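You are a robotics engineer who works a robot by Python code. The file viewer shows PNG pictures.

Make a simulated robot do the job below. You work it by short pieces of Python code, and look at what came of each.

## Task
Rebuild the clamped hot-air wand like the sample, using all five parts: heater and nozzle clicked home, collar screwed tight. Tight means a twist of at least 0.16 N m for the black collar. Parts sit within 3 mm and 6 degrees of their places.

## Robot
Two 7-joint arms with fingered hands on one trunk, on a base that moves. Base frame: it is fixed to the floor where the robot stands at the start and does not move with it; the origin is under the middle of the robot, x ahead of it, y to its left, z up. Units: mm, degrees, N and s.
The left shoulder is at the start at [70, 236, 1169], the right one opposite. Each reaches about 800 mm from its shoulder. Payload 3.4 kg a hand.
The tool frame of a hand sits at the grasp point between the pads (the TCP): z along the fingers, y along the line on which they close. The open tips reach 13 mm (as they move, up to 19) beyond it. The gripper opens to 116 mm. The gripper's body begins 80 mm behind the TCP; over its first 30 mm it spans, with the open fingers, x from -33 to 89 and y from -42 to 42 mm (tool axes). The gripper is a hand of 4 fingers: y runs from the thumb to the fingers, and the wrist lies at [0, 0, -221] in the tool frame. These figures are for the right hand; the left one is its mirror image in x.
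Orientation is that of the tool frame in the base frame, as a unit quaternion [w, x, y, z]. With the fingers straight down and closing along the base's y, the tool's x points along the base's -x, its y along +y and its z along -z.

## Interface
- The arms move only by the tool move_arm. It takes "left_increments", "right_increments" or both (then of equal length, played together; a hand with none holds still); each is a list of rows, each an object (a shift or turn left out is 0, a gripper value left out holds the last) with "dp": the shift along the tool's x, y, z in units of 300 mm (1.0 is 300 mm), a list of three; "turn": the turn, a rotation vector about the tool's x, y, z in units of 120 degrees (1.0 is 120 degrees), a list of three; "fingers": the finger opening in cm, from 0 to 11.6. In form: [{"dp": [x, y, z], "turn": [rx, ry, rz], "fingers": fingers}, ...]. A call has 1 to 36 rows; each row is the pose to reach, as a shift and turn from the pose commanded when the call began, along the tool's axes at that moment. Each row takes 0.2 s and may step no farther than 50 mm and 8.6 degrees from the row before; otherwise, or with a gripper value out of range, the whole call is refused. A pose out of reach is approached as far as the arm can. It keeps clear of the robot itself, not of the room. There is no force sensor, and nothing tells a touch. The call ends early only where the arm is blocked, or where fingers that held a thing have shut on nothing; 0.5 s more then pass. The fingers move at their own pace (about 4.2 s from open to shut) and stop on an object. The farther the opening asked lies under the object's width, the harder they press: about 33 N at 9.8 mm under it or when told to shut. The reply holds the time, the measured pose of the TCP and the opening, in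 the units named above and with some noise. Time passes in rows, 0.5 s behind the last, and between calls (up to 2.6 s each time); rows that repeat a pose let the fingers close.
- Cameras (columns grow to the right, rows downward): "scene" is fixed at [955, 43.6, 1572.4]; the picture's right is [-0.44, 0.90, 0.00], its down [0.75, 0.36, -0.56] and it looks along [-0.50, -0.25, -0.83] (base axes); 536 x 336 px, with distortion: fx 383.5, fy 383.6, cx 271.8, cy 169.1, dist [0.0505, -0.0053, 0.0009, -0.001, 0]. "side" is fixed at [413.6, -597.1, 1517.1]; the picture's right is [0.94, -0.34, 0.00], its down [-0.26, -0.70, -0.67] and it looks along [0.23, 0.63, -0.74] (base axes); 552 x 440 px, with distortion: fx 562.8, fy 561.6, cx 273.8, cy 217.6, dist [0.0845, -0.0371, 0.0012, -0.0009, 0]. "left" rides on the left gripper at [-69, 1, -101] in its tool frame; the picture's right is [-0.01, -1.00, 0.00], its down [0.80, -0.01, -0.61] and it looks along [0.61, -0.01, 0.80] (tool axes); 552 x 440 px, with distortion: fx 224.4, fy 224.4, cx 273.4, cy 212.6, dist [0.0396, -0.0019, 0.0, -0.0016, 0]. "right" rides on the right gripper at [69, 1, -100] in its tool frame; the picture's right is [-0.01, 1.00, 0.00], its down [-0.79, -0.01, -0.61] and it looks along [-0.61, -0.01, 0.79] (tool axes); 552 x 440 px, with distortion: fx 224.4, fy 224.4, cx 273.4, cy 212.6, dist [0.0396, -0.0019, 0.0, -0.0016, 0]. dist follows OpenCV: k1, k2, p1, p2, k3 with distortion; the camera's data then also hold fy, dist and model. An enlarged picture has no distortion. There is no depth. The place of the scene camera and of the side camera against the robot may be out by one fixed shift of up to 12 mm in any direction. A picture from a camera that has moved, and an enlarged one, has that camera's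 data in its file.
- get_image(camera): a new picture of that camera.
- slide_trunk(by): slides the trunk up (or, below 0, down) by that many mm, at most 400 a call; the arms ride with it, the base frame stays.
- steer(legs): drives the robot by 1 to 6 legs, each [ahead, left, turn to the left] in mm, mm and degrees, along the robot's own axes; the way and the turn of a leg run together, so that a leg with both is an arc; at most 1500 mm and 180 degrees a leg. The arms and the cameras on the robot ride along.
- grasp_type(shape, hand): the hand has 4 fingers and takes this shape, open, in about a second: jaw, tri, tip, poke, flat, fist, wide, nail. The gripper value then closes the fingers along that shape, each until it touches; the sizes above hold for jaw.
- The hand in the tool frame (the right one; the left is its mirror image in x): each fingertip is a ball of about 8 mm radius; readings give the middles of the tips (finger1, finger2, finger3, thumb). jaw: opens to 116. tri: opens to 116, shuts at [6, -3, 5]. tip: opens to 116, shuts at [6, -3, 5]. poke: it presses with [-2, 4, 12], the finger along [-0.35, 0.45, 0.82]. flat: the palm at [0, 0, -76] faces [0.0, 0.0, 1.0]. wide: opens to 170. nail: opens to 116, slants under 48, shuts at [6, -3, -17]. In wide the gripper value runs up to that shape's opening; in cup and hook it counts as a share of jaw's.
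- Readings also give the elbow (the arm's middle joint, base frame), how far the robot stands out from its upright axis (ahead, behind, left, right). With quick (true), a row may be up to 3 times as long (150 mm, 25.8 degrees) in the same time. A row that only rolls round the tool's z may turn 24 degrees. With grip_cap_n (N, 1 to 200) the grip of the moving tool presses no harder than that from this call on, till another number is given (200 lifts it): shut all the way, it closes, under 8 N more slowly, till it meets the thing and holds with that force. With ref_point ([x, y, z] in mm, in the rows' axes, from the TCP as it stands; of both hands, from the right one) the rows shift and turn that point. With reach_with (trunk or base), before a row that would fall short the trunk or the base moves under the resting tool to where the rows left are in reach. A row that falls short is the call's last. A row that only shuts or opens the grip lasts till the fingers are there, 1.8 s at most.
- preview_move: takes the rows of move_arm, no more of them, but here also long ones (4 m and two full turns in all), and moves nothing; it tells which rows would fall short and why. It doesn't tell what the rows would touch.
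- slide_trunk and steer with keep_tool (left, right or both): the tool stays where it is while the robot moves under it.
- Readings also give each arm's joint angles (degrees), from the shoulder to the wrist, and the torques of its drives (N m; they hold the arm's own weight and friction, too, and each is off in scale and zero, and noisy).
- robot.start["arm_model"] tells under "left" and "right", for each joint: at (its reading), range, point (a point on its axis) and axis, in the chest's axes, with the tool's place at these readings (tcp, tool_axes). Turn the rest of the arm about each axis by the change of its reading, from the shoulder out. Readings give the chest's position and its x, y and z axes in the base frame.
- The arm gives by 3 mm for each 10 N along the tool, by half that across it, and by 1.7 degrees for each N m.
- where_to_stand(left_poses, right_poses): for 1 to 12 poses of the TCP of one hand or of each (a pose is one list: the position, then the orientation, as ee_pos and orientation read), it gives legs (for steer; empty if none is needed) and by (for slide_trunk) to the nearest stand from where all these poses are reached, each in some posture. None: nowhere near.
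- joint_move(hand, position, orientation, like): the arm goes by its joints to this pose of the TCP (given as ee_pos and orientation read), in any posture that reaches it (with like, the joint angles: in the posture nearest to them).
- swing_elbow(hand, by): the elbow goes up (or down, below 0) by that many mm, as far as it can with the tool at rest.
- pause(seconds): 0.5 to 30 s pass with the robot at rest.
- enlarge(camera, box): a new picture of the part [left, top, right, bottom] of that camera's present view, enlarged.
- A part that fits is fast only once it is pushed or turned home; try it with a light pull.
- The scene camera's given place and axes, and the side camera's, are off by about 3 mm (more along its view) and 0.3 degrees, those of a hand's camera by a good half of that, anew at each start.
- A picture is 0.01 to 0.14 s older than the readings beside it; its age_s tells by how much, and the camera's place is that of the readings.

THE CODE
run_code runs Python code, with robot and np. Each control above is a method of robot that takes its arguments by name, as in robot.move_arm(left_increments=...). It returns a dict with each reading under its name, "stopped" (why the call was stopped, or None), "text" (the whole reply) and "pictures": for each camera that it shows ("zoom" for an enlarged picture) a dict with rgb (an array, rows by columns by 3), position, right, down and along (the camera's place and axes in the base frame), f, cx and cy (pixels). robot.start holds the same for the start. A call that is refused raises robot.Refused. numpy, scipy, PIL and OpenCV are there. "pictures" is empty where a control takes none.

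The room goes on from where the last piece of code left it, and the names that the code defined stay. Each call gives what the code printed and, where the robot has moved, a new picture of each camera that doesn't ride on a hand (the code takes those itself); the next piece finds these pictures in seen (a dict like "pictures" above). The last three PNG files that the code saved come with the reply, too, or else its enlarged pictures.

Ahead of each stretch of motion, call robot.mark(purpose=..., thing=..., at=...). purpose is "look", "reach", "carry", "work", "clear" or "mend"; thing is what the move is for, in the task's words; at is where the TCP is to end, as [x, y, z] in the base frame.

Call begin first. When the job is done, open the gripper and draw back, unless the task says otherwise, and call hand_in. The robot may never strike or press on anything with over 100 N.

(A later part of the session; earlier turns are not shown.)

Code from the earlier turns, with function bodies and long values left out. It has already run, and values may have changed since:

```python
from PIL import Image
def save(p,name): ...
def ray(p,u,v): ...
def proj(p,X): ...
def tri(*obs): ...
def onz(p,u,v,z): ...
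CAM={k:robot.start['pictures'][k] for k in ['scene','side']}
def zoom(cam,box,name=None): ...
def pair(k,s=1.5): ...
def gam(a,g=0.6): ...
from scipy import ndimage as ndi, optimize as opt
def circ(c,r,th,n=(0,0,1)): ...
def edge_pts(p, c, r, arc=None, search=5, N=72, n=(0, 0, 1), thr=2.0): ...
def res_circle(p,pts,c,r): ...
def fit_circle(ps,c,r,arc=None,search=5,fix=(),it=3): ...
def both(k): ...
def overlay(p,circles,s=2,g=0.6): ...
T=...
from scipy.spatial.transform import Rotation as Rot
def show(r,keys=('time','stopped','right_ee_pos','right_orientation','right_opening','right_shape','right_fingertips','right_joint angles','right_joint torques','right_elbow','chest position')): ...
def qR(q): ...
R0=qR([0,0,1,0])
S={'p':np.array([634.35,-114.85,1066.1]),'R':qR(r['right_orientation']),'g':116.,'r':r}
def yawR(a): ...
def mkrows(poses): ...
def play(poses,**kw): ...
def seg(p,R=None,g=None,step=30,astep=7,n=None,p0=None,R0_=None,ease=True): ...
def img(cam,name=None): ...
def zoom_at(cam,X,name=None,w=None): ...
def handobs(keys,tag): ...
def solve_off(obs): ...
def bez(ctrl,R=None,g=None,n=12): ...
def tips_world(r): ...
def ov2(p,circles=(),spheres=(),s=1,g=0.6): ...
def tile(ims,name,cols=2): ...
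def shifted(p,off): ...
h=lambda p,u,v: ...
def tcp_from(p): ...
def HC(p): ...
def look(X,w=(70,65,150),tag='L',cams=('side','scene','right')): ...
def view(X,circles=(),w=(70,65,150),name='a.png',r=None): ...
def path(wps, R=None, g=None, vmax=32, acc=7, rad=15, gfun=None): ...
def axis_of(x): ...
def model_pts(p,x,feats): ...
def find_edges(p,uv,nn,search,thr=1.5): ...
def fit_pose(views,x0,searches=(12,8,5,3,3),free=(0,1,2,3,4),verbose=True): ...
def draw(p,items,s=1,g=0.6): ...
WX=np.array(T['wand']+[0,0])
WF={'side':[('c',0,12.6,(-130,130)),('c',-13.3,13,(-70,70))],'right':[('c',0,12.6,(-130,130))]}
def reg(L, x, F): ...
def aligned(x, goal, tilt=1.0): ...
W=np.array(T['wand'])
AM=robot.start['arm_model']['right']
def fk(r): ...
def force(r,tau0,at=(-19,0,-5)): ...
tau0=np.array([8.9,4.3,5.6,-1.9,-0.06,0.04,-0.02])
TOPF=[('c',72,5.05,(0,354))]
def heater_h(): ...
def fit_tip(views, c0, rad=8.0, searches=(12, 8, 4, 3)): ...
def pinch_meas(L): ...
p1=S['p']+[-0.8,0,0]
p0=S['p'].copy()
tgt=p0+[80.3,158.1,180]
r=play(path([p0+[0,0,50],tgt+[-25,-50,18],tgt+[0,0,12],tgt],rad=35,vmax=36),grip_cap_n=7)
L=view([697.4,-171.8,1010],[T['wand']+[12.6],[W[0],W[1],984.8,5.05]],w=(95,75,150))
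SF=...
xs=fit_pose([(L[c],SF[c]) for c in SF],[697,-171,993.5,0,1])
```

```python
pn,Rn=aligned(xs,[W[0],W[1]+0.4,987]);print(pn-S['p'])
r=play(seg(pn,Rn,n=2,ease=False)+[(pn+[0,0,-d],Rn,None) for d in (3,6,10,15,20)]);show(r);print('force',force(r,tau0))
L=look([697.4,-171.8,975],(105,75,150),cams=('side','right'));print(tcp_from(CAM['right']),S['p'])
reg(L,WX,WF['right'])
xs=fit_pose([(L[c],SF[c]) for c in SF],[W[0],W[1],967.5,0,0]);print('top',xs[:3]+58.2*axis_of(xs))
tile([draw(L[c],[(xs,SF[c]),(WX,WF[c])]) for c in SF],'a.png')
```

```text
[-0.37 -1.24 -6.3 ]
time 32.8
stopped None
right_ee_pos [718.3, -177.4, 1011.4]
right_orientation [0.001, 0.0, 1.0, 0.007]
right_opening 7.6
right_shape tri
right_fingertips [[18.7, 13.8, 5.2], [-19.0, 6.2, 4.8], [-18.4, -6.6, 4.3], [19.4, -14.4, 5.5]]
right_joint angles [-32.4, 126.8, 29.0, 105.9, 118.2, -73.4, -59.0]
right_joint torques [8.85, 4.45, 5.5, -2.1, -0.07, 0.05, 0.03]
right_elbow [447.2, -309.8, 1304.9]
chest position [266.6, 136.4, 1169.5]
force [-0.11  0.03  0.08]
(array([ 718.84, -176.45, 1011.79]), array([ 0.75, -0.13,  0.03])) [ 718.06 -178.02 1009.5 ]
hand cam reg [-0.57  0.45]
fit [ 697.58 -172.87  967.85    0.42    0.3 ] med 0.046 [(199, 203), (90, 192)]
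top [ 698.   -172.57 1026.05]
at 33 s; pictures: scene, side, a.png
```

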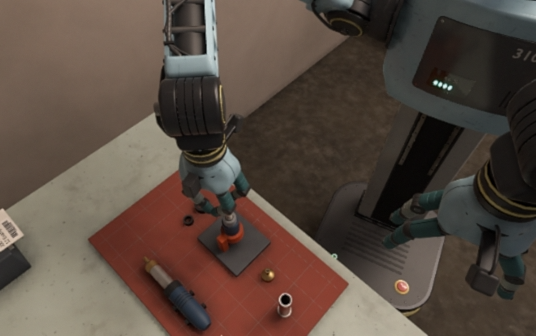

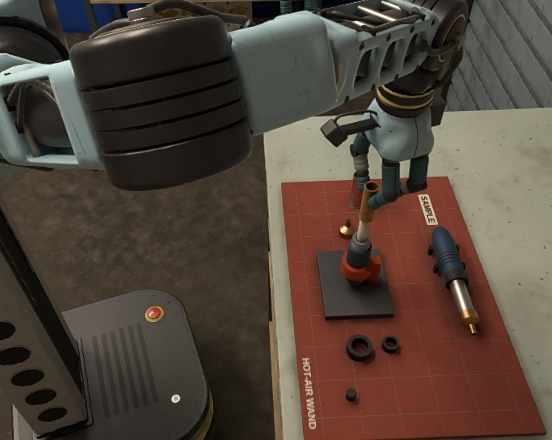

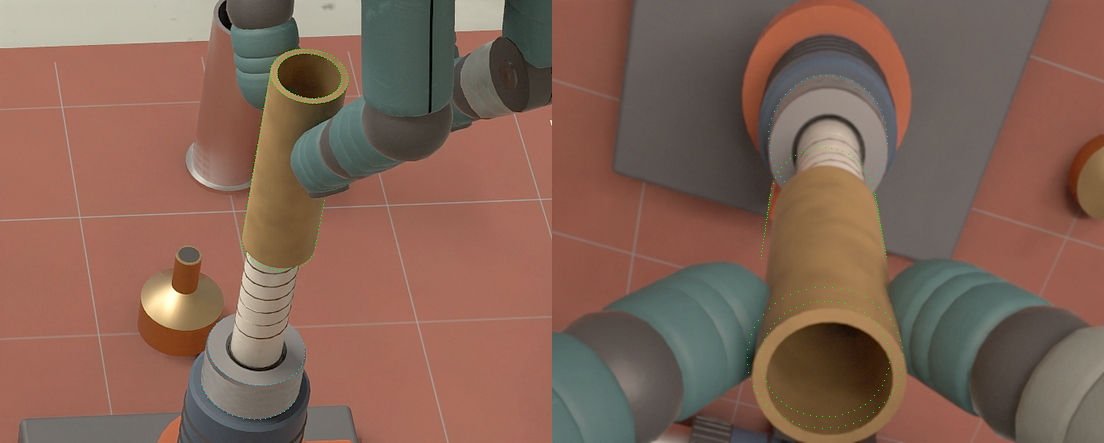

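```python
def score_grid(p,x,F,rng=4,step=0.4):
    if '_im' not in p: p['_im']=ndi.gaussian_filter(255*(p['rgb']/255.)**0.6,(0.8,0.8,0))
    gy,gx=np.gradient(ndi.gaussian_filter(p['_im'],(1,1,0)),axis=(0,1))
    uv,nn,_=model_pts(p,x,F);x1=np.array(x,float);x1[0]+=1;x2=np.array(x,float);x2[1]+=1
    J1=model_pts(p,x1,F)[0]-uv;J2=model_pts(p,x2,F)[0]-uv;best=(-1,0,0)
    for a in np.arange(-rng,rng+.01,step):
        for b in np.arange(-rng,rng+.01,step):
            q=np.round(uv+a*J1+b*J2).astype(int);q[:,0]=np.clip(q[:,0],0,gx.shape[1]-1);q[:,1]=np.clip(q[:,1],0,gx.shape[0]-1)
            g=np.linalg.norm(gx[q[:,1],q[:,0]]*nn[:,:1]+gy[q[:,1],q[:,0]]*nn[:,1:],axis=1);s=np.sqrt(g).mean()
            if s>best[0]:best=(s,a,b)
    y=np.array(x,float);y[:2]+=best[1:];return y
def reg(L,x,F):
    y=fit_pose([(L['right'],F)],score_grid(L['right'],x,F),(4,3,3),free=(0,1),verbose=False)
    print('hand cam reg',y[:2]-x[:2]);L['right']=shifted(L['right'],np.r_[y[:2]-x[:2],0])
WF['right']=[('c',0,12.6,(-110,110)),('c',0,7.9,(-80,80))]
reg(L,WX,WF['right'])
xs=fit_pose([(L[c],SF[c]) for c in SF],[W[0],W[1],967.5,0,0]);print('top',xs[:3]+58.2*axis_of(xs))
tile([draw(L[c],[(xs,SF[c]),(WX,WF[c])]) for c in SF],'a.png')
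```

```text
hand cam reg [2.6  0.06]
fit [ 697.92 -172.34  967.48    0.26    0.11] med 0.058 [(201, 203), (183, 192)]
top [ 698.19 -172.23 1025.68]
at 33 s; pictures: a.png
```

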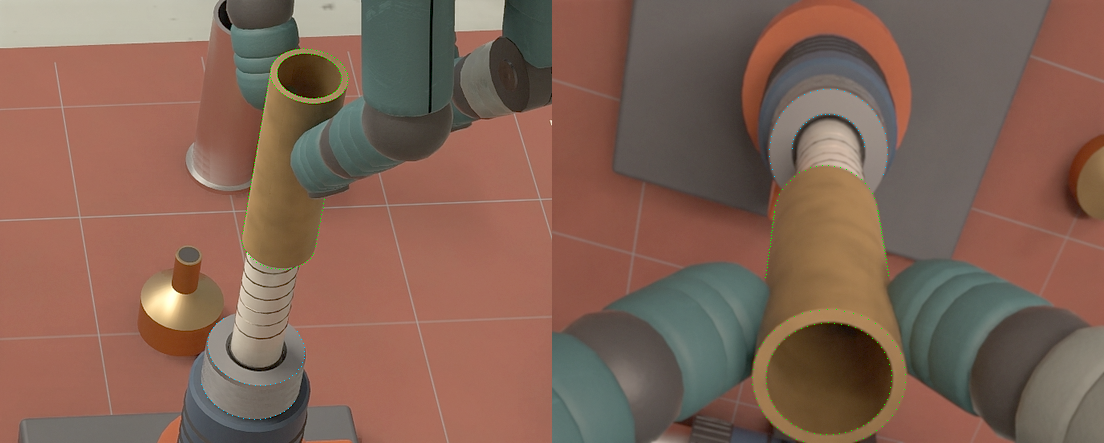

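```python
p0=S['p']+[-0.55,0.45,0]
r=play([(p0+[0,0,-d],S['R'],None) for d in (4,10,17,24,30,35,39,41,41.8)]);show(r);print('force',force(r,tau0))
L=look([697.4,-171.8,955],(80,75,150),cams=('side','right'));print(tcp_from(CAM['right']),S['p'])
WF['right']=[('c',0,12.6,(-110,110))]
reg(L,WX,WF['right'])
xs=fit_pose([(L[c],SF[c]) for c in SF],[W[0],W[1],926,0,0]);print('top',xs[:3]+58.2*axis_of(xs))
tile([draw(L[c],[(xs,SF[c]),(WX,WF[c])]) for c in SF],'a.png')
```

```text
time 34.9
stopped None
right_ee_pos [716.5, -176.3, 969.6]
right_orientation [0.001, 0.0, 1.0, 0.007]
right_opening 7.3
right_shape tri
right_fingertips [[18.7, 13.8, 5.6], [-19.0, 6.2, 4.8], [-18.4, -6.6, 4.3], [19.4, -14.4, 5.5]]
right_joint angles [-37.1, 126.7, 27.5, 107.3, 114.8, -67.5, -57.5]
right_joint torques [8.46, 4.91, 5.32, -1.79, -0.02, 0.07, 0.02]
right_elbow [460.0, -310.6, 1294.5]
chest position [266.5, 136.5, 1169.5]
force [ 0.03 -0.26  1.02]
(array([ 717.23, -175.34,  969.25]), array([ 0.74, -0.18,  0.13])) [ 717.51 -177.57  967.7 ]
hand cam reg [1.19 0.83]
fit [ 696.8  -171.17  925.48    0.35   -1.36] med 0.051 [(194, 203), (190, 192)]
top [ 697.16 -172.55  983.67]
at 35 s; pictures: scene, side, a.png
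```

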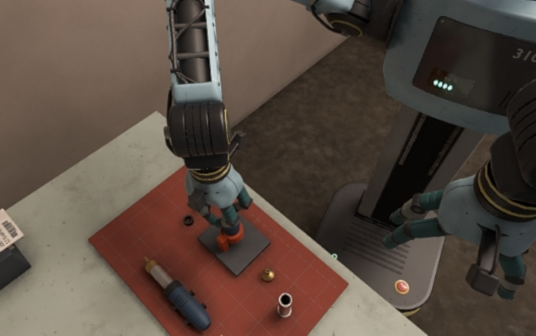

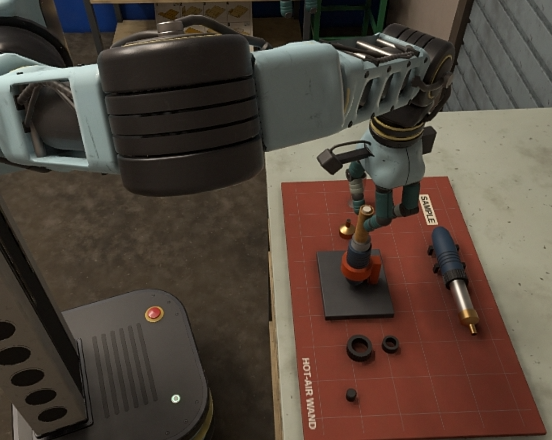

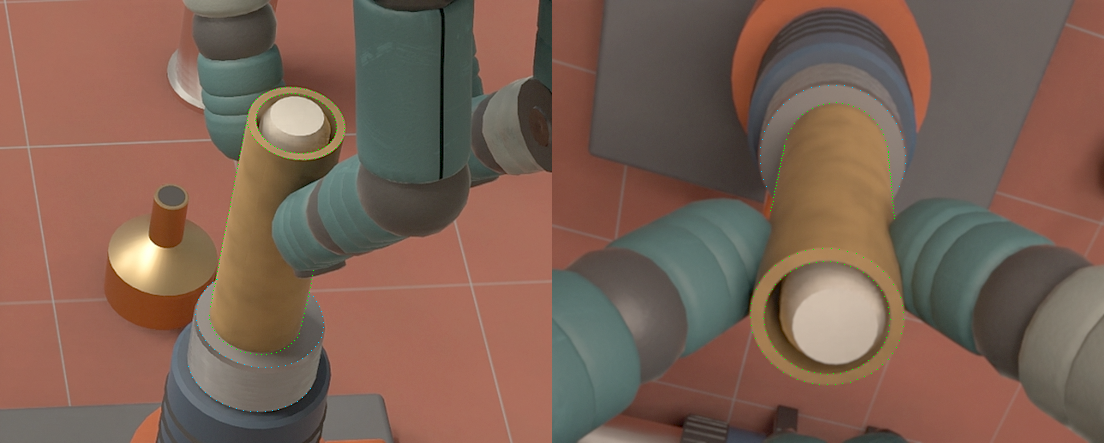

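```python
PIN=np.array([21.1,-4.9,-1.8])
p1=S['p'].copy()
robot.mark(purpose='clear',thing='sleeve',at=[float(p1[0]),float(p1[1]),1008.])
r=play([(p1,S['R'],32),(p1,S['R'],32)]+seg(np.r_[p1[:2],1008],R0,32,n=4));show(r,('stopped','right_ee_pos','right_opening','right_fingertips'))
if not r['stopped']:
    tg=np.array([776.03,-17.8,871])+PIN
    ps_=path([[760,-100,1008],tg+[0,0,70],tg],R0,32,rad=45,vmax=36)
    t=robot.preview_move(right_increments=mkrows(ps_))['text'];print(t)
    if t.startswith('every row'):
        robot.mark(purpose='reach',thing='steel tube',at=[float(v) for v in tg])
        r=play(ps_);show(r)
        L=view([776,-18,855],[T['tube']+[9.55]])
```

```text
stopped None
right_ee_pos [716.2, -176.3, 1008.1]
right_opening 31.6
right_fingertips [[19.4, 24.4, 4.4], [-18.7, 24.1, 4.8], [-18.8, -23.6, 3.8], [19.3, -25.1, 5.0]]
right hand would fall short: row 10, 11, 12, 13, 14, 15 (row 10: joint 1, 2 at its end (1 is at the shoulder); short by 20.0 mm and 0.0 degrees; another posture of the arm reaches the last pose; with reach_with the robot looks for a place from which the rows are in reach)
right fingertips at the last pose, as now bent (base frame): [[777.0, 3.0, 865.0], [815.0, 3.0, 865.0], [815.0, -45.0, 866.0], [777.0, -46.0, 865.0]]
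at 38 s; pictures: scene, side
```

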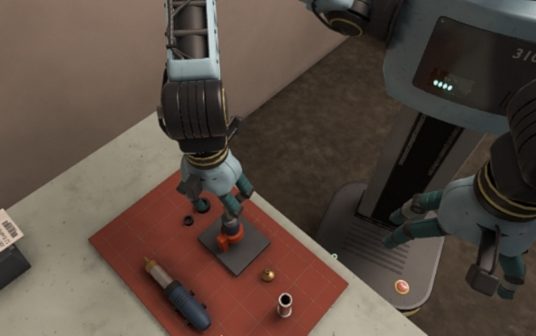

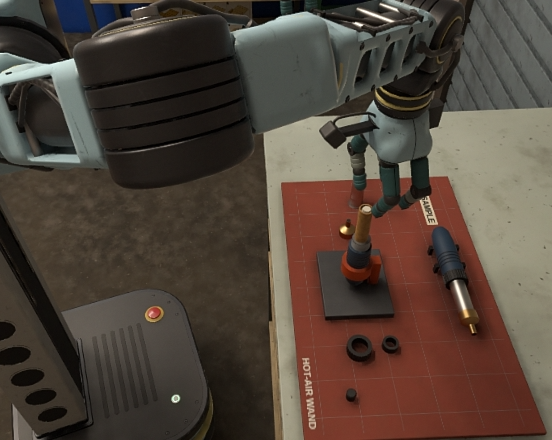

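```python
CH=np.array([266.,136.2,1169.5]);LO,HI=np.array(AM['range']).T
def fkq(qd):
    q=np.array(qd)-AM['at'];Rm=np.eye(3);t=np.zeros(3);pt=[]
    for i in range(7):
        a=np.array(AM['axis'][i]);a/=np.linalg.norm(a);p=np.array(AM['point'][i]);pt.append(Rm@p+t)
        Q=Rot.from_rotvec(a*np.radians(q[i])).as_matrix();t=t+Rm@(p-Q@p);Rm=Rm@Q
    return Rm@np.array(AM['tcp'])+t+CH,Rot.from_matrix(Rm@np.array(AM['tool_axes']).T),np.array(pt)+CH
qn=np.array(S['r']['right_joint angles']);print(qn,fkq(qn)[0],fkq(qn)[2][3],S['r']['right_elbow'])
def ik(p,R,ez,q0):
    def f(q):
        a,b,c=fkq(q);return np.r_[a-p,200*(b*R.inv()).as_rotvec(),0.3*(c[3][2]-ez)]
    s=opt.least_squares(f,q0);return s.x,np.linalg.norm(s.fun[:6]),fkq(s.x)[2][3]
for nm,p in [('here',S['p']),('over tube',tg+[0,0,70]),('tube',tg),('nozzle',[753,-79,822]),('tube high',[718,-177,1055])]:
    q=qn.copy();print(nm)
    for ez in range(1300,990,-40):
        q2,e,el=ik(np.array(p),R0,ez,q)
        if e<1: q=q2
        print('  ',ez,q2.round(0),round(e,1),el.round(0),'OK' if (q2>LO).all() and (q2<HI).all() else 'limit')
```

```text
[-33.  127.1  29.2 106.2 117.5 -73.3 -58.3] [ 715.17 -174.91 1010.13] [ 449.65 -308.34 1304.63] [450.2, -308.3, 1304.5]
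here
   1300 [-35. 126.  31. 105. 117. -74. -59.] 0.0 [ 452. -310. 1300.] OK
   1260 [-46. 119.  47. 105. 108. -83. -55.] 0.0 [ 454. -329. 1260.] OK
   1220 [-64. 114.  70. 105. 101. -91. -53.] 0.0 [ 459. -338. 1220.] OK
   1180 [-87. 113.  97. 105.  94. -99. -52.] 0.0 [ 464. -340. 1180.] limit
   1140 [-109.  116.  123.  105.   86. -108.  -52.] 0.0 [ 472. -334. 1140.] limit
   1100 [-124.  123.  143.  105.   78. -116.  -53.] 0.0 [ 481. -320. 1100.] limit
   1060 [-133.  132.  157.  105.   67. -126.  -57.] 0.0 [ 492. -294. 1060.] limit
   1020 [-138.  146.  170.  105.   50. -137.  -65.] 0.0 [ 508. -249. 1020.] limit
over tube
   1300 [-56. 163.  35.  83. 135. -59. -54.] 0.0 [ 566. -165. 1300.] limit
   1260 [-66. 153.  52.  83. 117. -68. -46.] 0.0 [ 572. -202. 1260.] limit
   1220 [-76. 148.  68.  83. 104. -77. -43.] 0.0 [ 574. -222. 1220.] limit
   1180 [-87. 146.  84.  83.  93. -86. -42.] 0.0 [ 575. -230. 1180.] limit
   1140 [-99. 146. 100.  83.  82. -95. -42.] 0.0 [ 574. -229. 1140.] limit
   1100 [-110.  149.  116.   83.   71. -103.  -44.] 0.0 [ 571. -218. 1100.] limit
   1060 [-120.  155.  133.   83.   58. -112.  -49.] 0.0 [ 566. -195. 1060.] limit
   1020 [-129.  166.  151.   83.   37. -122.  -58.] 0.0 [ 558. -149. 1020.] limit
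tube
   1300 [-57. 188.   5.  81. 180. -42. -81.] 0.4 [ 574.  -59. 1296.] limit
   1260 [ -61.  213.  -25.   81.  231.  -53. -110.] 0.0 [ 552.   41. 1260.] limit
   1220 [ -71.  224.  -46.   81.  249.  -63. -117.] 0.0 [ 539.   76. 1220.] limit
   1180 [ -84.  230.  -66.   81.  263.  -72. -119.] 0.0 [ 530.   93. 1180.] limit
   1140 [ -99.  232.  -89.   81.  274.  -81. -119.] 0.0 [ 522.   99. 1140.] limit
   1100 [-114.  230. -111.   81.  285.  -90. -118.] 0.0 [ 516.   94. 1100.] limit
   1060 [-127.  225. -132.   81.  297.  -98. -114.] 0.0 [ 511.   79. 1060.] limit
   1020 [-137.  216. -151.   81.  312. -107. -108.] 0.0 [ 509.   50. 1020.] limit
nozzle
   1300 [-57. 182.   2.  93. 180. -29. -87.] 0.6 [ 578.  -87. 1294.] limit
   1260 [-64. 156.  26.  93. 123. -42. -50.] 0.0 [ 574. -197. 1260.] limit
   1220 [-73. 145.  42.  93. 105. -53. -43.] 0.0 [ 564. -240. 1220.] limit
   1180 [-84. 138.  59.  93.  94. -63. -41.] 0.0 [ 553. -264. 1180.] limit
   1140 [-97. 134.  76.  93.  84. -72. -41.] 0.0 [ 541. -276. 1140.] limit
   1100 [-110.  133.   95.   93.   76.  -81.  -43.] 0.0 [ 529. -278. 1100.] limit
   1060 [-124.  136.  113.   93.   66.  -89.  -46.] 0.0 [ 517. -271. 1060.] limit
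   1020 [-136.  141.  130.   93.   56.  -97.  -50.] 0.0 [ 504. -253. 1020.] limit
tube high
   1300 [-34. 125.  38. 102. 118. -83. -59.] 0.0 [ 446. -313. 1300.] OK
   1260 [-48. 118.  57. 102. 109. -91. -55.] 0.0 [ 454. -329. 1260.] OK
   1220 [ -68.  115.   81.  102.  102. -100.  -53.] 0.0 [ 464. -336. 1220.] limit
   1180 [ -90.  115.  108.  102.   94. -108.  -51.] 0.0 [ 475. -334. 1180.] limit
   1140 [-108.  120.  132.  102.   86. -117.  -51.] 0.0 [ 488. -324. 1140.] limit
   1100 [-120.  129.  149.  102.   76. -127.  -53.] 0.0 [ 504. -303. 1100.] limit
   1060 [-128.  141.  164.  102.   62. -138.  -59.] 0.0 [ 522. -265. 1060.] limit
   1020 [-131.  166.  184.  102.   13. -153.  -91.] 0.0 [ 553. -167. 1020.] limit
at 38 s; pictures: none, as the robot has not moved
```

```python
poses={'over tube':tg+[0,0,70],'tube':tg,'tube hi':[770,-80,1050],'nozzle':[753,-79,822],'wand hi':[718,-177,1060],'screw':[699,-176,920],'collar':[658,-277,823],'collar up':[658,-277,1000]}
for sh in [(0,100),(0,130),(30,130),(40,150),(20,170)]:
    print(sh)
    for nm,p in poses.items():
        q=qn.copy();ok=[]
        for ez in (1290,1260,1230,1200,1170):
            q2,e,el=ik(np.array(p,float)-np.r_[sh,0],R0,ez,q)
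            if e<1:q=q2
            m=min((q2-LO).min(),(HI-q2).min())
            if e<1 and m>0: ok.append((ez,int(m),int(q2[1])))
        print('   ',nm,ok)
```

```text
(0, 100)
    over tube [(1260, 4, 141)]
    tube []
    tube hi [(1290, 16, 130), (1260, 9, 126)]
    nozzle [(1260, 0, 146)]
    wand hi [(1290, 27, 119), (1260, 22, 112), (1230, 15, 108)]
    screw [(1290, 22, 124), (1260, 31, 115), (1230, 25, 108), (1200, 10, 103)]
    collar [(1260, 24, 122), (1230, 27, 111), (1200, 25, 102), (1170, 4, 95)]
    collar up [(1290, 29, 117), (1260, 34, 109), (1230, 27, 102), (1200, 21, 96), (1170, 14, 91)]
(0, 130)
    over tube [(1290, 1, 145), (1260, 5, 138)]
    tube []
    tube hi [(1290, 17, 129), (1260, 11, 124)]
    nozzle [(1260, 2, 144), (1230, 0, 133)]
    wand hi [(1290, 27, 119), (1260, 22, 112), (1230, 16, 107)]
    screw [(1290, 23, 123), (1260, 31, 115), (1230, 28, 108), (1200, 14, 101)]
    collar [(1260, 22, 124), (1230, 25, 112), (1200, 22, 103), (1170, 2, 95)]
    collar up [(1290, 29, 117), (1260, 34, 110), (1230, 27, 102), (1200, 21, 95), (1170, 15, 88)]
(30, 130)
    over tube [(1290, 7, 139), (1260, 8, 132)]
    tube [(1260, 5, 140)]
    tube hi [(1290, 22, 124), (1260, 17, 119), (1230, 3, 115)]
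    nozzle [(1260, 9, 137), (1230, 3, 127)]
    wand hi [(1290, 28, 116), (1260, 22, 109), (1230, 16, 103), (1200, 4, 99)]
    screw [(1290, 26, 120), (1260, 34, 112), (1230, 38, 104), (1200, 36, 97)]
    collar [(1260, 28, 118), (1230, 38, 108), (1200, 47, 99), (1170, 49, 92)]
    collar up [(1290, 29, 117), (1260, 34, 111), (1230, 27, 104), (1200, 21, 99), (1170, 15, 96)]
(40, 150)
    over tube [(1290, 11, 135), (1260, 10, 128), (1230, 1, 123)]
    tube [(1260, 7, 137), (1230, 0, 130)]
    tube hi [(1290, 24, 122), (1260, 22, 116), (1230, 7, 112)]
    nozzle [(1260, 11, 133), (1230, 5, 124)]
    wand hi [(1290, 28, 116), (1260, 22, 108), (1230, 16, 102), (1200, 10, 97)]
    screw [(1290, 27, 119), (1260, 35, 111), (1230, 39, 104), (1200, 36, 97), (1170, 30, 90)]
    collar []
    collar up [(1290, 28, 118), (1260, 34, 111), (1230, 27, 105), (1200, 21, 100), (1170, 15, 98)]
(20, 170)
    over tube [(1290, 8, 138), (1260, 9, 131), (1230, 0, 125)]
    tube [(1260, 6, 140)]
    tube hi [(1290, 22, 124), (1260, 19, 118), (1230, 5, 115)]
    nozzle []
    wand hi [(1290, 29, 117), (1260, 22, 110), (1230, 16, 104), (1200, 2, 100)]
    screw [(1290, 25, 121), (1260, 33, 113), (1230, 41, 105), (1200, 36, 98)]
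    collar [(1260, 13, 125), (1230, 28, 111), (1200, 31, 101), (1170, 21, 93)]
    collar up [(1290, 28, 118), (1260, 34, 110), (1230, 27, 103), (1200, 21, 97), (1170, 15, 93)]
at 38 s; pictures: none, as the robot has not moved
```

```python
robot.mark(purpose='reach',thing='steel tube',at=[float(v) for v in tg])
before=np.array(S['r']['right_ee_pos'])
r=robot.steer(legs=[[55,140,0]]);show(r);print(r['robot x, y, heading'])
S['r']=r
p,_=img('right');tn=tcp_from(p);print(tn)
S['p']=(np.array(r['right_ee_pos'])+tn[0])/2;S['R']=qR(r['right_orientation'])
PIN=np.array([20.4,-3.9,-0.5])
tg=np.array([776.03,-17.8,871])+PIN
ps_=path([tg+[0,0,75],tg+[0,0,28]],R0,32,rad=45,vmax=36)
t=robot.preview_move(right_increments=mkrows(ps_+[(tg,R0,32)]))['text'];print(t)
if t.startswith('every row') and not r['stopped']:
    r=play(ps_);show(r)
    L=view([776,-18,880],[T['tube']+[9.55]])
```

```text
time 39.3
stopped None
right_ee_pos [771.4, -33.8, 1008.3]
right_orientation [0.0, -0.001, 1.0, 0.001]
right_opening 31.6
right_shape tri
right_fingertips [[19.4, 24.4, 4.4], [-18.7, 24.1, 4.8], [-18.8, -23.6, 3.8], [19.3, -25.1, 5.0]]
right_joint angles [-33.0, 127.1, 29.2, 106.2, 117.6, -73.3, -58.3]
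right_joint torques [9.44, 4.28, 5.29, -2.11, -0.08, -0.1, -0.04]
right_elbow [505.0, -167.5, 1305.8]
chest position [321.2, 277.5, 1170.8]
[320.0, 281.0, -0.3]
(array([ 772.18,  -34.26, 1007.86]), array([0.01, 0.07, 0.1 ]))
every row is in reach
right fingertips at the last pose, as now bent (base frame): [[777.0, 1.0, 865.0], [815.0, 1.0, 865.0], [815.0, -47.0, 866.0], [777.0, -48.0, 865.0]]
time 41.8
stopped None
right_ee_pos [797.8, -23.6, 897.6]
right_orientation [0.0, -0.001, 1.0, 0.002]
right_opening 31.6
right_shape tri
right_fingertips [[19.4, 24.4, 4.4], [-18.7, 24.1, 4.8], [-18.8, -23.6, 3.8], [19.3, -25.1, 5.0]]
right_joint angles [-51.9, 133.8, 29.8, 100.3, 113.3, -57.7, -56.5]
right_joint torques [10.28, 2.78, 4.98, -1.66, -0.08, 0.05, -0.03]
right_elbow [560.6, -147.9, 1275.1]
chest position [319.7, 276.5, 1170.4]
pinch [777.   -20.07 898.4 ]
tcp now (array([796.93, -24.54, 898.86]), array([ 0.06, -0.01,  0.12])) cmd [796.43 -21.7  898.5 ]
at 42 s; pictures: scene, side, a.png
```

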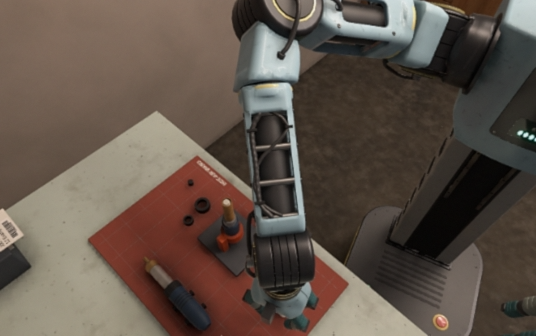

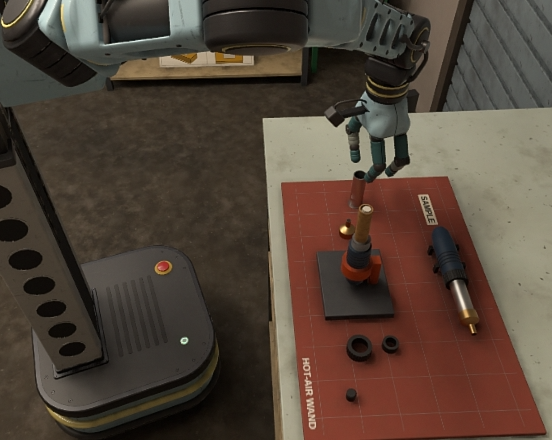

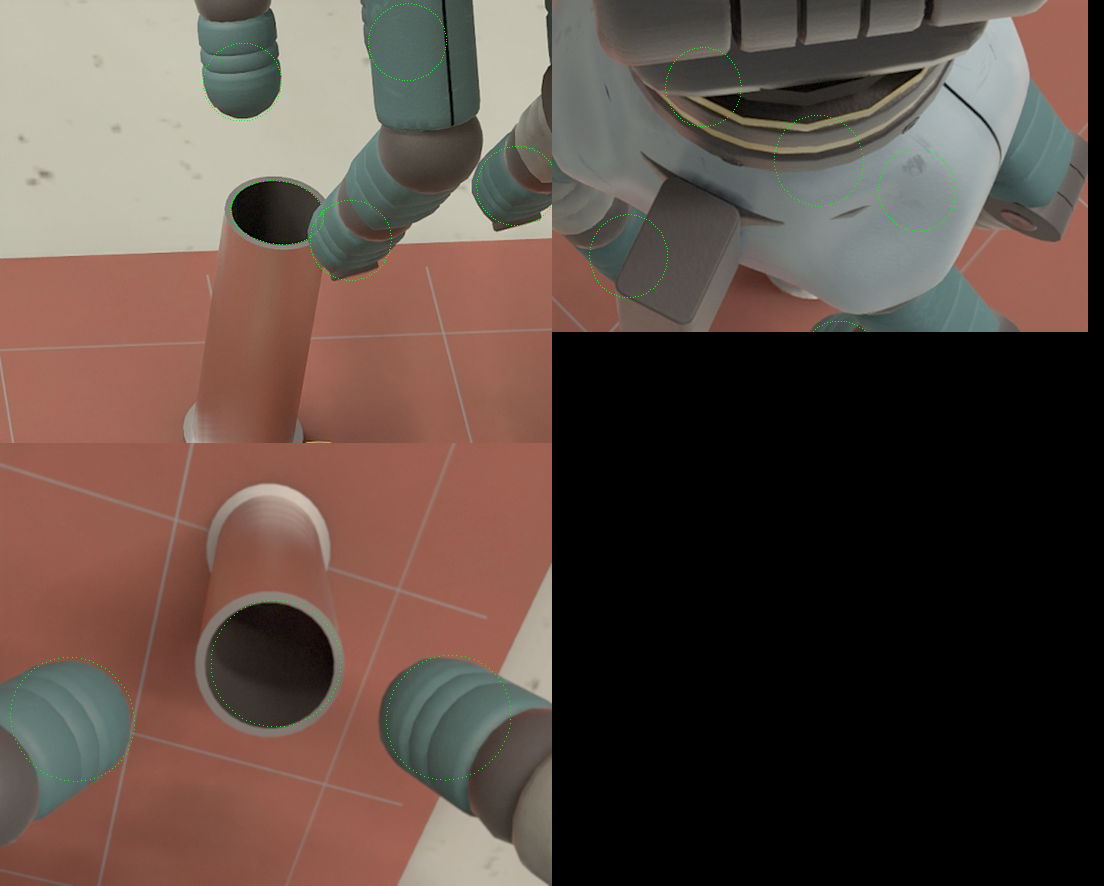

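```python
TX=np.array(T['tube']+[0,0]);TR=[('c',0,9.55,(0,354))]
reg(L,TX,TR);pm=pinch_meas(L);e=np.array([776.03,-17.8,871])-pm;print(pm,e)
if np.abs(e[:2]).max()<4:
    r=play(seg(S['p']+e,R0,30,n=4));show(r,('stopped','right_ee_pos','right_opening'))
    L=view([776,-18,865],[T['tube']+[9.55]])
    reg(L,TX,TR);pm=pinch_meas(L);e=np.array([776.03,-17.8,871])-pm;print(pm,e)
```

```text
hand cam reg [ 0.23 -1.02]
(array([776.44,   4.23, 900.15]), 0.073) (array([776.73, -43.91, 899.44]), 0.059)
[776.58 -19.84 899.79] [ -0.55   2.04 -28.79]
stopped None
right_ee_pos [796.2, -20.6, 869.0]
right_opening 29.0
pinch [775.3  -17.17 869.25]
tcp now (array([796.69, -22.26, 868.93]), array([0.12, 0.01, 0.01])) cmd [795.88 -19.66 869.71]
hand cam reg [ 0.74 -0.63]
(array([775.48,   5.28, 870.82]), 0.082) (array([775.66, -40.14, 869.98]), 0.1)
[775.57 -17.43 870.4 ] [ 0.46 -0.37  0.6 ]
at 43 s; pictures: scene, side, a.png
```

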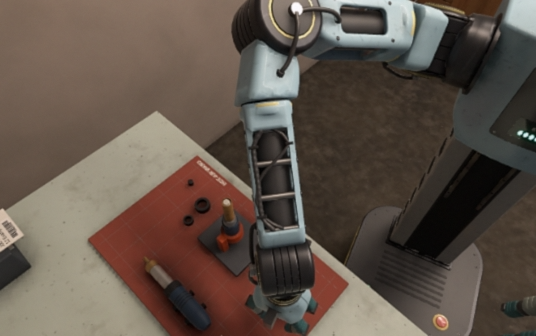

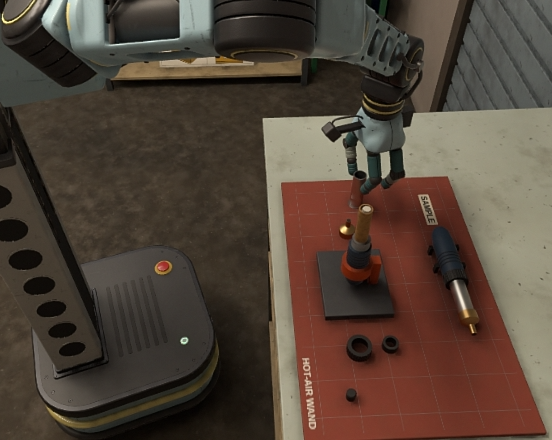

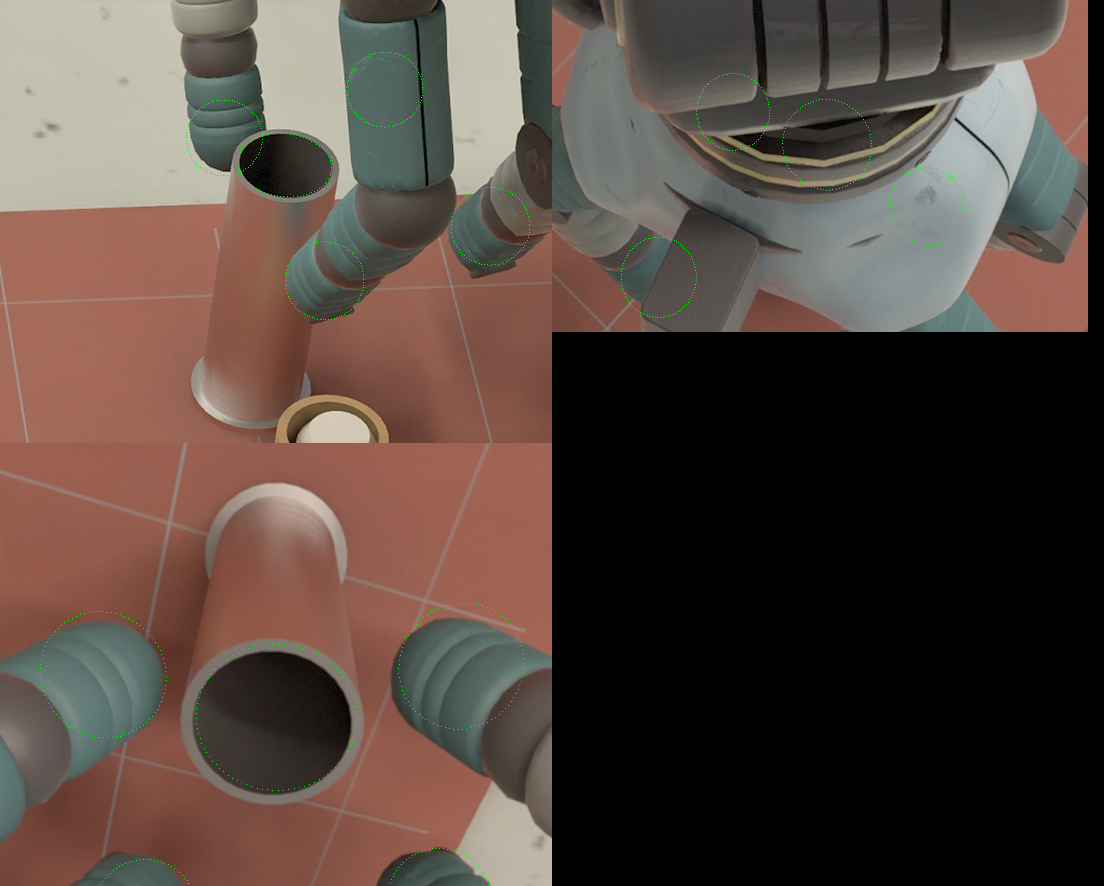

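```python
p1=S['p']+[0.3,-0.25,0]
r=play([(p1,R0,0),(p1,R0,0),(p1,R0,0)],grip_cap_n=9);show(r)
L=view([776,-18,860],[T['tube']+[9.55]])
L2=look([697.4,-171.8,958],(80,70,0),cams=('side','scene'))
SF2=[('c',58.2,7.5,(-100,100)),('c',58.2,9.1,(0,354)),('s',1,55,9.1),('c',0,9.1,(-80,80))]
xs=fit_pose([(L2[c],SF2) for c in L2],[W[0],W[1],926,0,0]);print('top',xs[:3]+58.2*axis_of(xs))
xh=fit_pose([(L2[c],TOPF) for c in L2],[W[0],W[1],912.8,0,0],(4,3,3),free=(0,1,2))
tile([draw(L2[c],[(xs,SF2),(xh,TOPF)]) for c in L2],'b.png')
```

```text
time 45.3
stopped None
right_ee_pos [795.9, -20.9, 868.8]
right_orientation [0.0, -0.001, 1.0, 0.002]
right_opening 11.1
right_shape tri
right_fingertips [[19.2, 16.6, 4.9], [-18.9, 6.2, 3.7], [-18.3, -5.3, 4.0], [18.9, -14.9, 3.7]]
right_joint angles [-56.3, 135.0, 29.4, 99.5, 111.7, -53.7, -55.4]
right_joint torques [11.1, 2.91, 5.15, -1.8, 0.0, -0.04, 0.0]
right_elbow [572.5, -140.8, 1262.8]
chest position [319.8, 276.4, 1170.4]
pinch [775.4  -16.17 870.  ]
tcp now (array([796.43, -22.61, 868.86]), array([ 0.15, -0.01,  0.01])) cmd [796.18 -19.91 869.71]
fit [ 697.07 -171.    925.86   -0.34   -0.05] med 0.089 [(207, 208), (207, 208)]
top [ 696.72 -171.05  984.06]
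fit [ 697.31 -171.97  913.12    0.      0.  ] med 0.055 [(58, 59), (55, 59)]
at 45 s; pictures: scene, side, a.png, b.png
```

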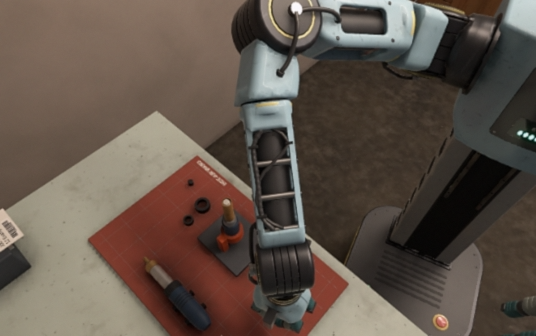

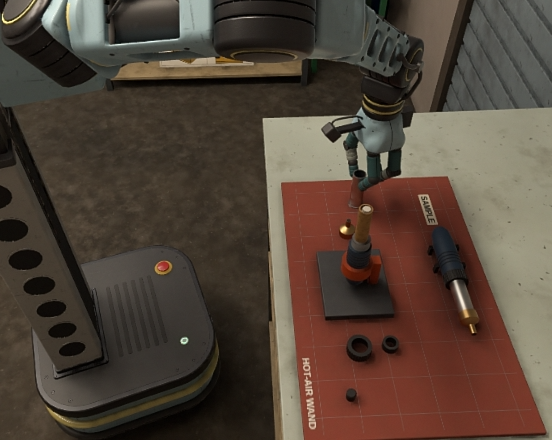

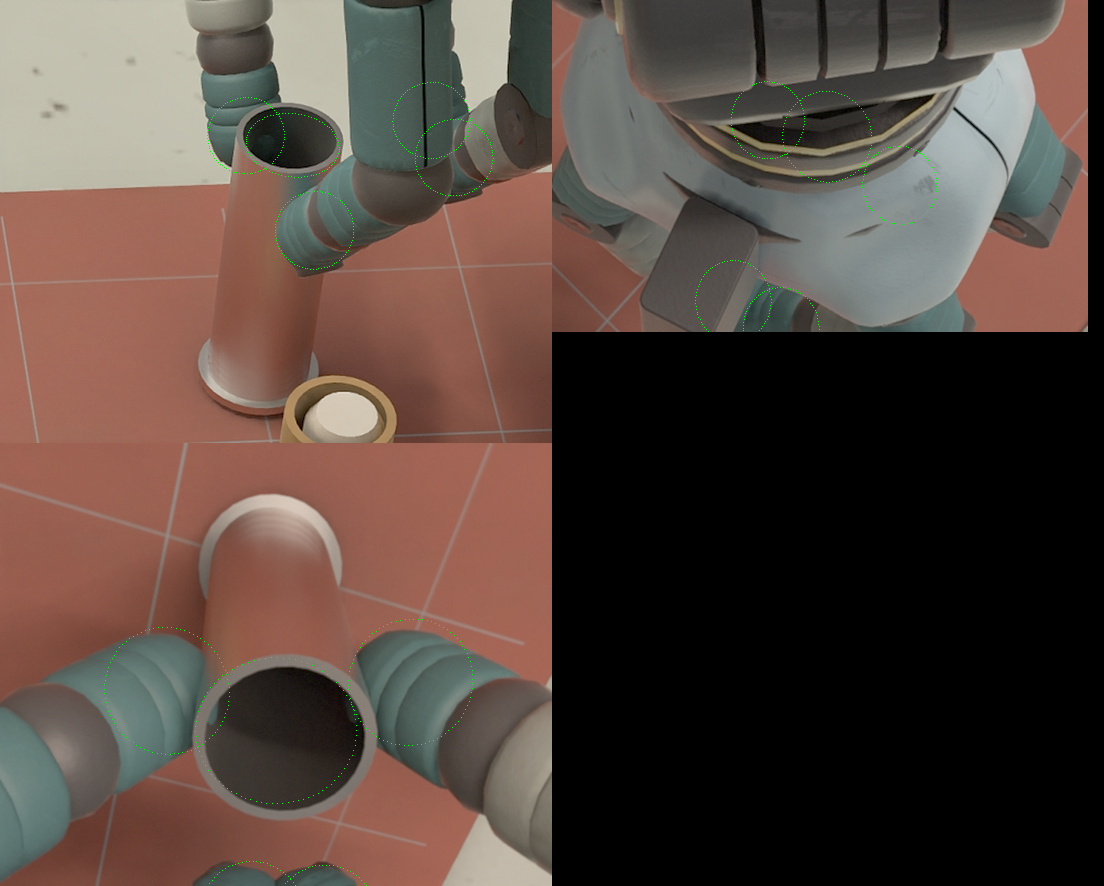

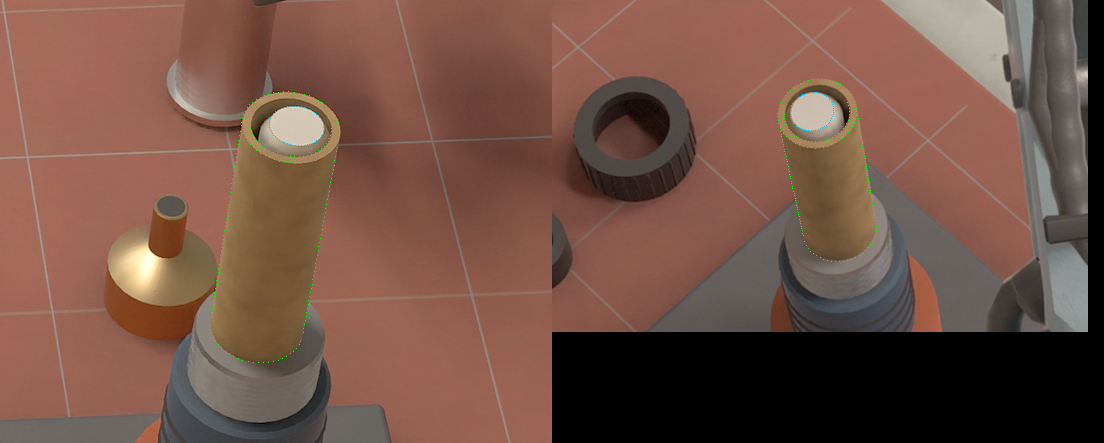

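```python
XS=xs.copy();ST=xs[:3]+58.2*axis_of(xs)
p0=S['p'].copy();tgt=p0+[-79.3,-153.5,180]
robot.mark(purpose='carry',thing='steel tube',at=[float(tgt[0]),float(tgt[1]),float(p0[2]+112)])
r=play(path([p0+[0,0,55],tgt+[25,50,18],tgt+[0,0,12],tgt],rad=35,vmax=36),grip_cap_n=8);show(r)
L=look([697.4,-171.8,1012],(105,75,160),cams=('side','right'));print(tcp_from(CAM['right']),S['p'])
TF={'side':[('c',68,9.55,(0,354)),('c',68,11.1,(0,354)),('s',8,65,11.1,(-1,)),('s',8,28,11.1,(1,)),('c',2,13.05,(-120,120)),('c',0,13.05,(-70,70))],
    'right':[('c',68,9.55,(0,354)),('c',68,11.1,(0,354)),('c',2,13.05,(-95,95)),('c',2,11.1,(-60,60))]}
WF['right']=[('c',0,12.6,(-80,80))]
reg(L,WX,WF['right'])
xt=fit_pose([(L[c],TF[c]) for c in TF],[696.7,-171.5,994,0,1.5],(16,12,8,5,3,3));print('top',xt[:3]+68*axis_of(xt))
tile([draw(L[c],[(xt,TF[c]),(WX,WF[c]),(XS,[('c',58.2,9.1,(-90,90)),('c',0,9.1,(-80,80))])]) for c in TF],'a.png')
```

```text
time 48.9
stopped None
right_ee_pos [716.9, -174.2, 1049.4]
right_orientation [0.001, -0.001, 1.0, 0.003]
right_opening 9.7
right_shape tri
right_fingertips [[19.2, 16.6, 4.9], [-18.9, 6.2, 3.7], [-18.3, -5.3, 4.0], [18.4, -14.9, 4.8]]
right_joint angles [-2.1, 99.8, 13.4, 103.5, 102.3, -98.2, -74.4]
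right_joint torques [6.15, 8.9, 6.39, -0.83, -0.07, -0.06, 0.02]
right_elbow [416.4, -226.5, 1222.9]
chest position [319.9, 276.7, 1170.0]
(array([ 715.5 , -175.29, 1049.87]), array([0.12, 0.06, 0.08])) [ 716.88 -173.41 1049.71]
hand cam reg [-0.47 -1.49]
fit [ 696.21 -169.19  994.81    0.36    0.62] med 0.117 [(240, 244), (169, 169)]
top [ 696.64 -168.45 1062.81]
at 49 s; pictures: scene, side, a.png
```

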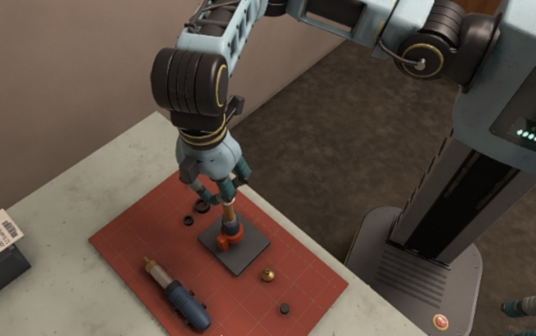

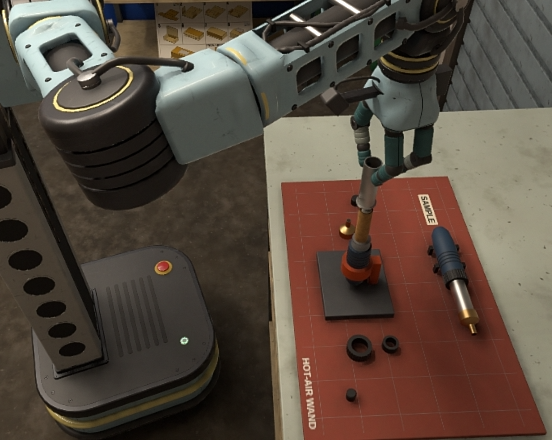

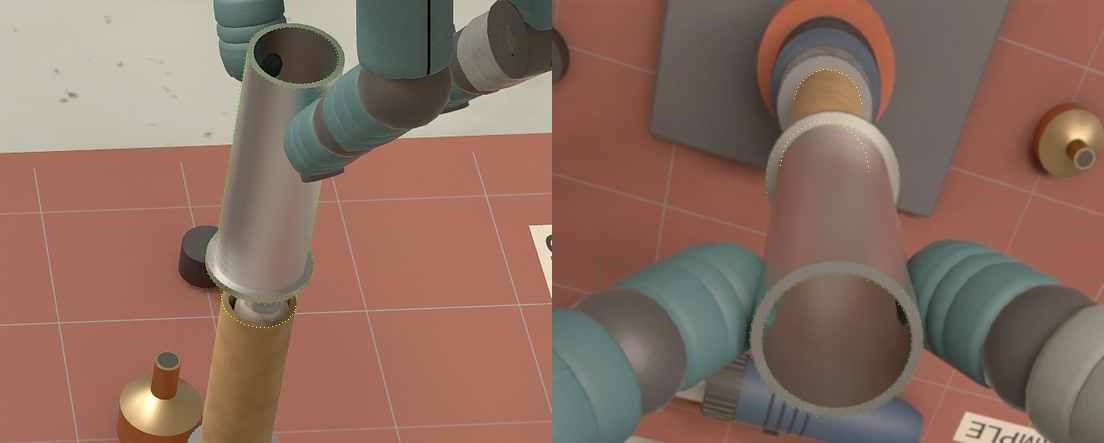

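```python
def perturbed(p,d):
    q=dict(p);Q=Rot.from_rotvec(np.radians(d[3:6]))
    q['position']=np.array(p['position'])+d[:3]
    for k in ('right','down','along'): q[k]=Q.apply(p[k])
    return q
def joint_fit(L,FE,x0,known,searches=(5,4,3,3),sig=(1,1,1,.12,.12,.12)):
    # FE: features of the held part by camera; known: list of (x,features) seen by the hand camera
    y=np.r_[x0,np.zeros(6)]
    for c in FE: find_edges(L[c],np.array([[9.,9]]),np.array([[1.,0]]),3)
    def items(y):
        ph=perturbed(L['right'],y[5:])
        return [(ph if c=='right' else L[c],y[:5],FE[c]) for c in FE]+[(ph,x,F) for x,F in known]
    for sr in searches:
        E=[find_edges(p,*model_pts(p,x,F)[:2],sr) for p,x,F in items(y)]
        def res(y):
            o=[]
            for (p,x,F),(e,ok) in zip(items(y),E):
                uv,nn,k=model_pts(p,x,F);o.append((np.sum((e-uv)*nn,1)*k)[ok])
            return o
        def f(y):
            a=np.concatenate(res(y))/0.1
            return np.r_[np.sign(a)*np.sqrt(np.log1p(a*a))*0.5,y[5:]/sig]
        y=opt.least_squares(f,y).x
    print('joint',y[:5],'cam',y[5:],[round(float(np.median(np.abs(a))),3) for a in res(y)])
    L['right']=perturbed(L['right'],y[5:]);return y[:5]
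L['scene']=look([697.4,-171.8,995],(0,65,0),cams=('scene',))['scene']
KN=[(WX,WF['right']),(XS,[('c',0,9.1,(-80,80)),('s',2,25,9.1)]),(np.array([732.5,-74.61,826.5,0,0]),[('c',0,12.8,(-100,100))])]
xt=joint_fit(L,TF,xt,KN)
TFs=[('c',2,13.05,(-120,120)),('c',0,13.05,(-70,70))]
Image.fromarray(draw(L['scene'],[(xt,TFs),(XS,[('c',58.2,9.1,(-90,90))])],s=2)).save('a.png')
Image.fromarray(draw(L['side'],[(xt,TF['side']),(XS,[('c',58.2,9.1,(-90,90))])],s=2)).save('b.png')
Image.fromarray(draw(L['right'],[(xt,TF['right'])]+KN[:2],s=2)).save('c.png')
```

```text
joint [ 695.94 -169.58  995.69    0.29    0.25] cam [-0.59 -1.48  1.26  0.42 -0.1  -0.06] [0.059, 0.062, 0.075, 0.069, 0.107]
at 49 s; pictures: a.png, b.png, c.png
```

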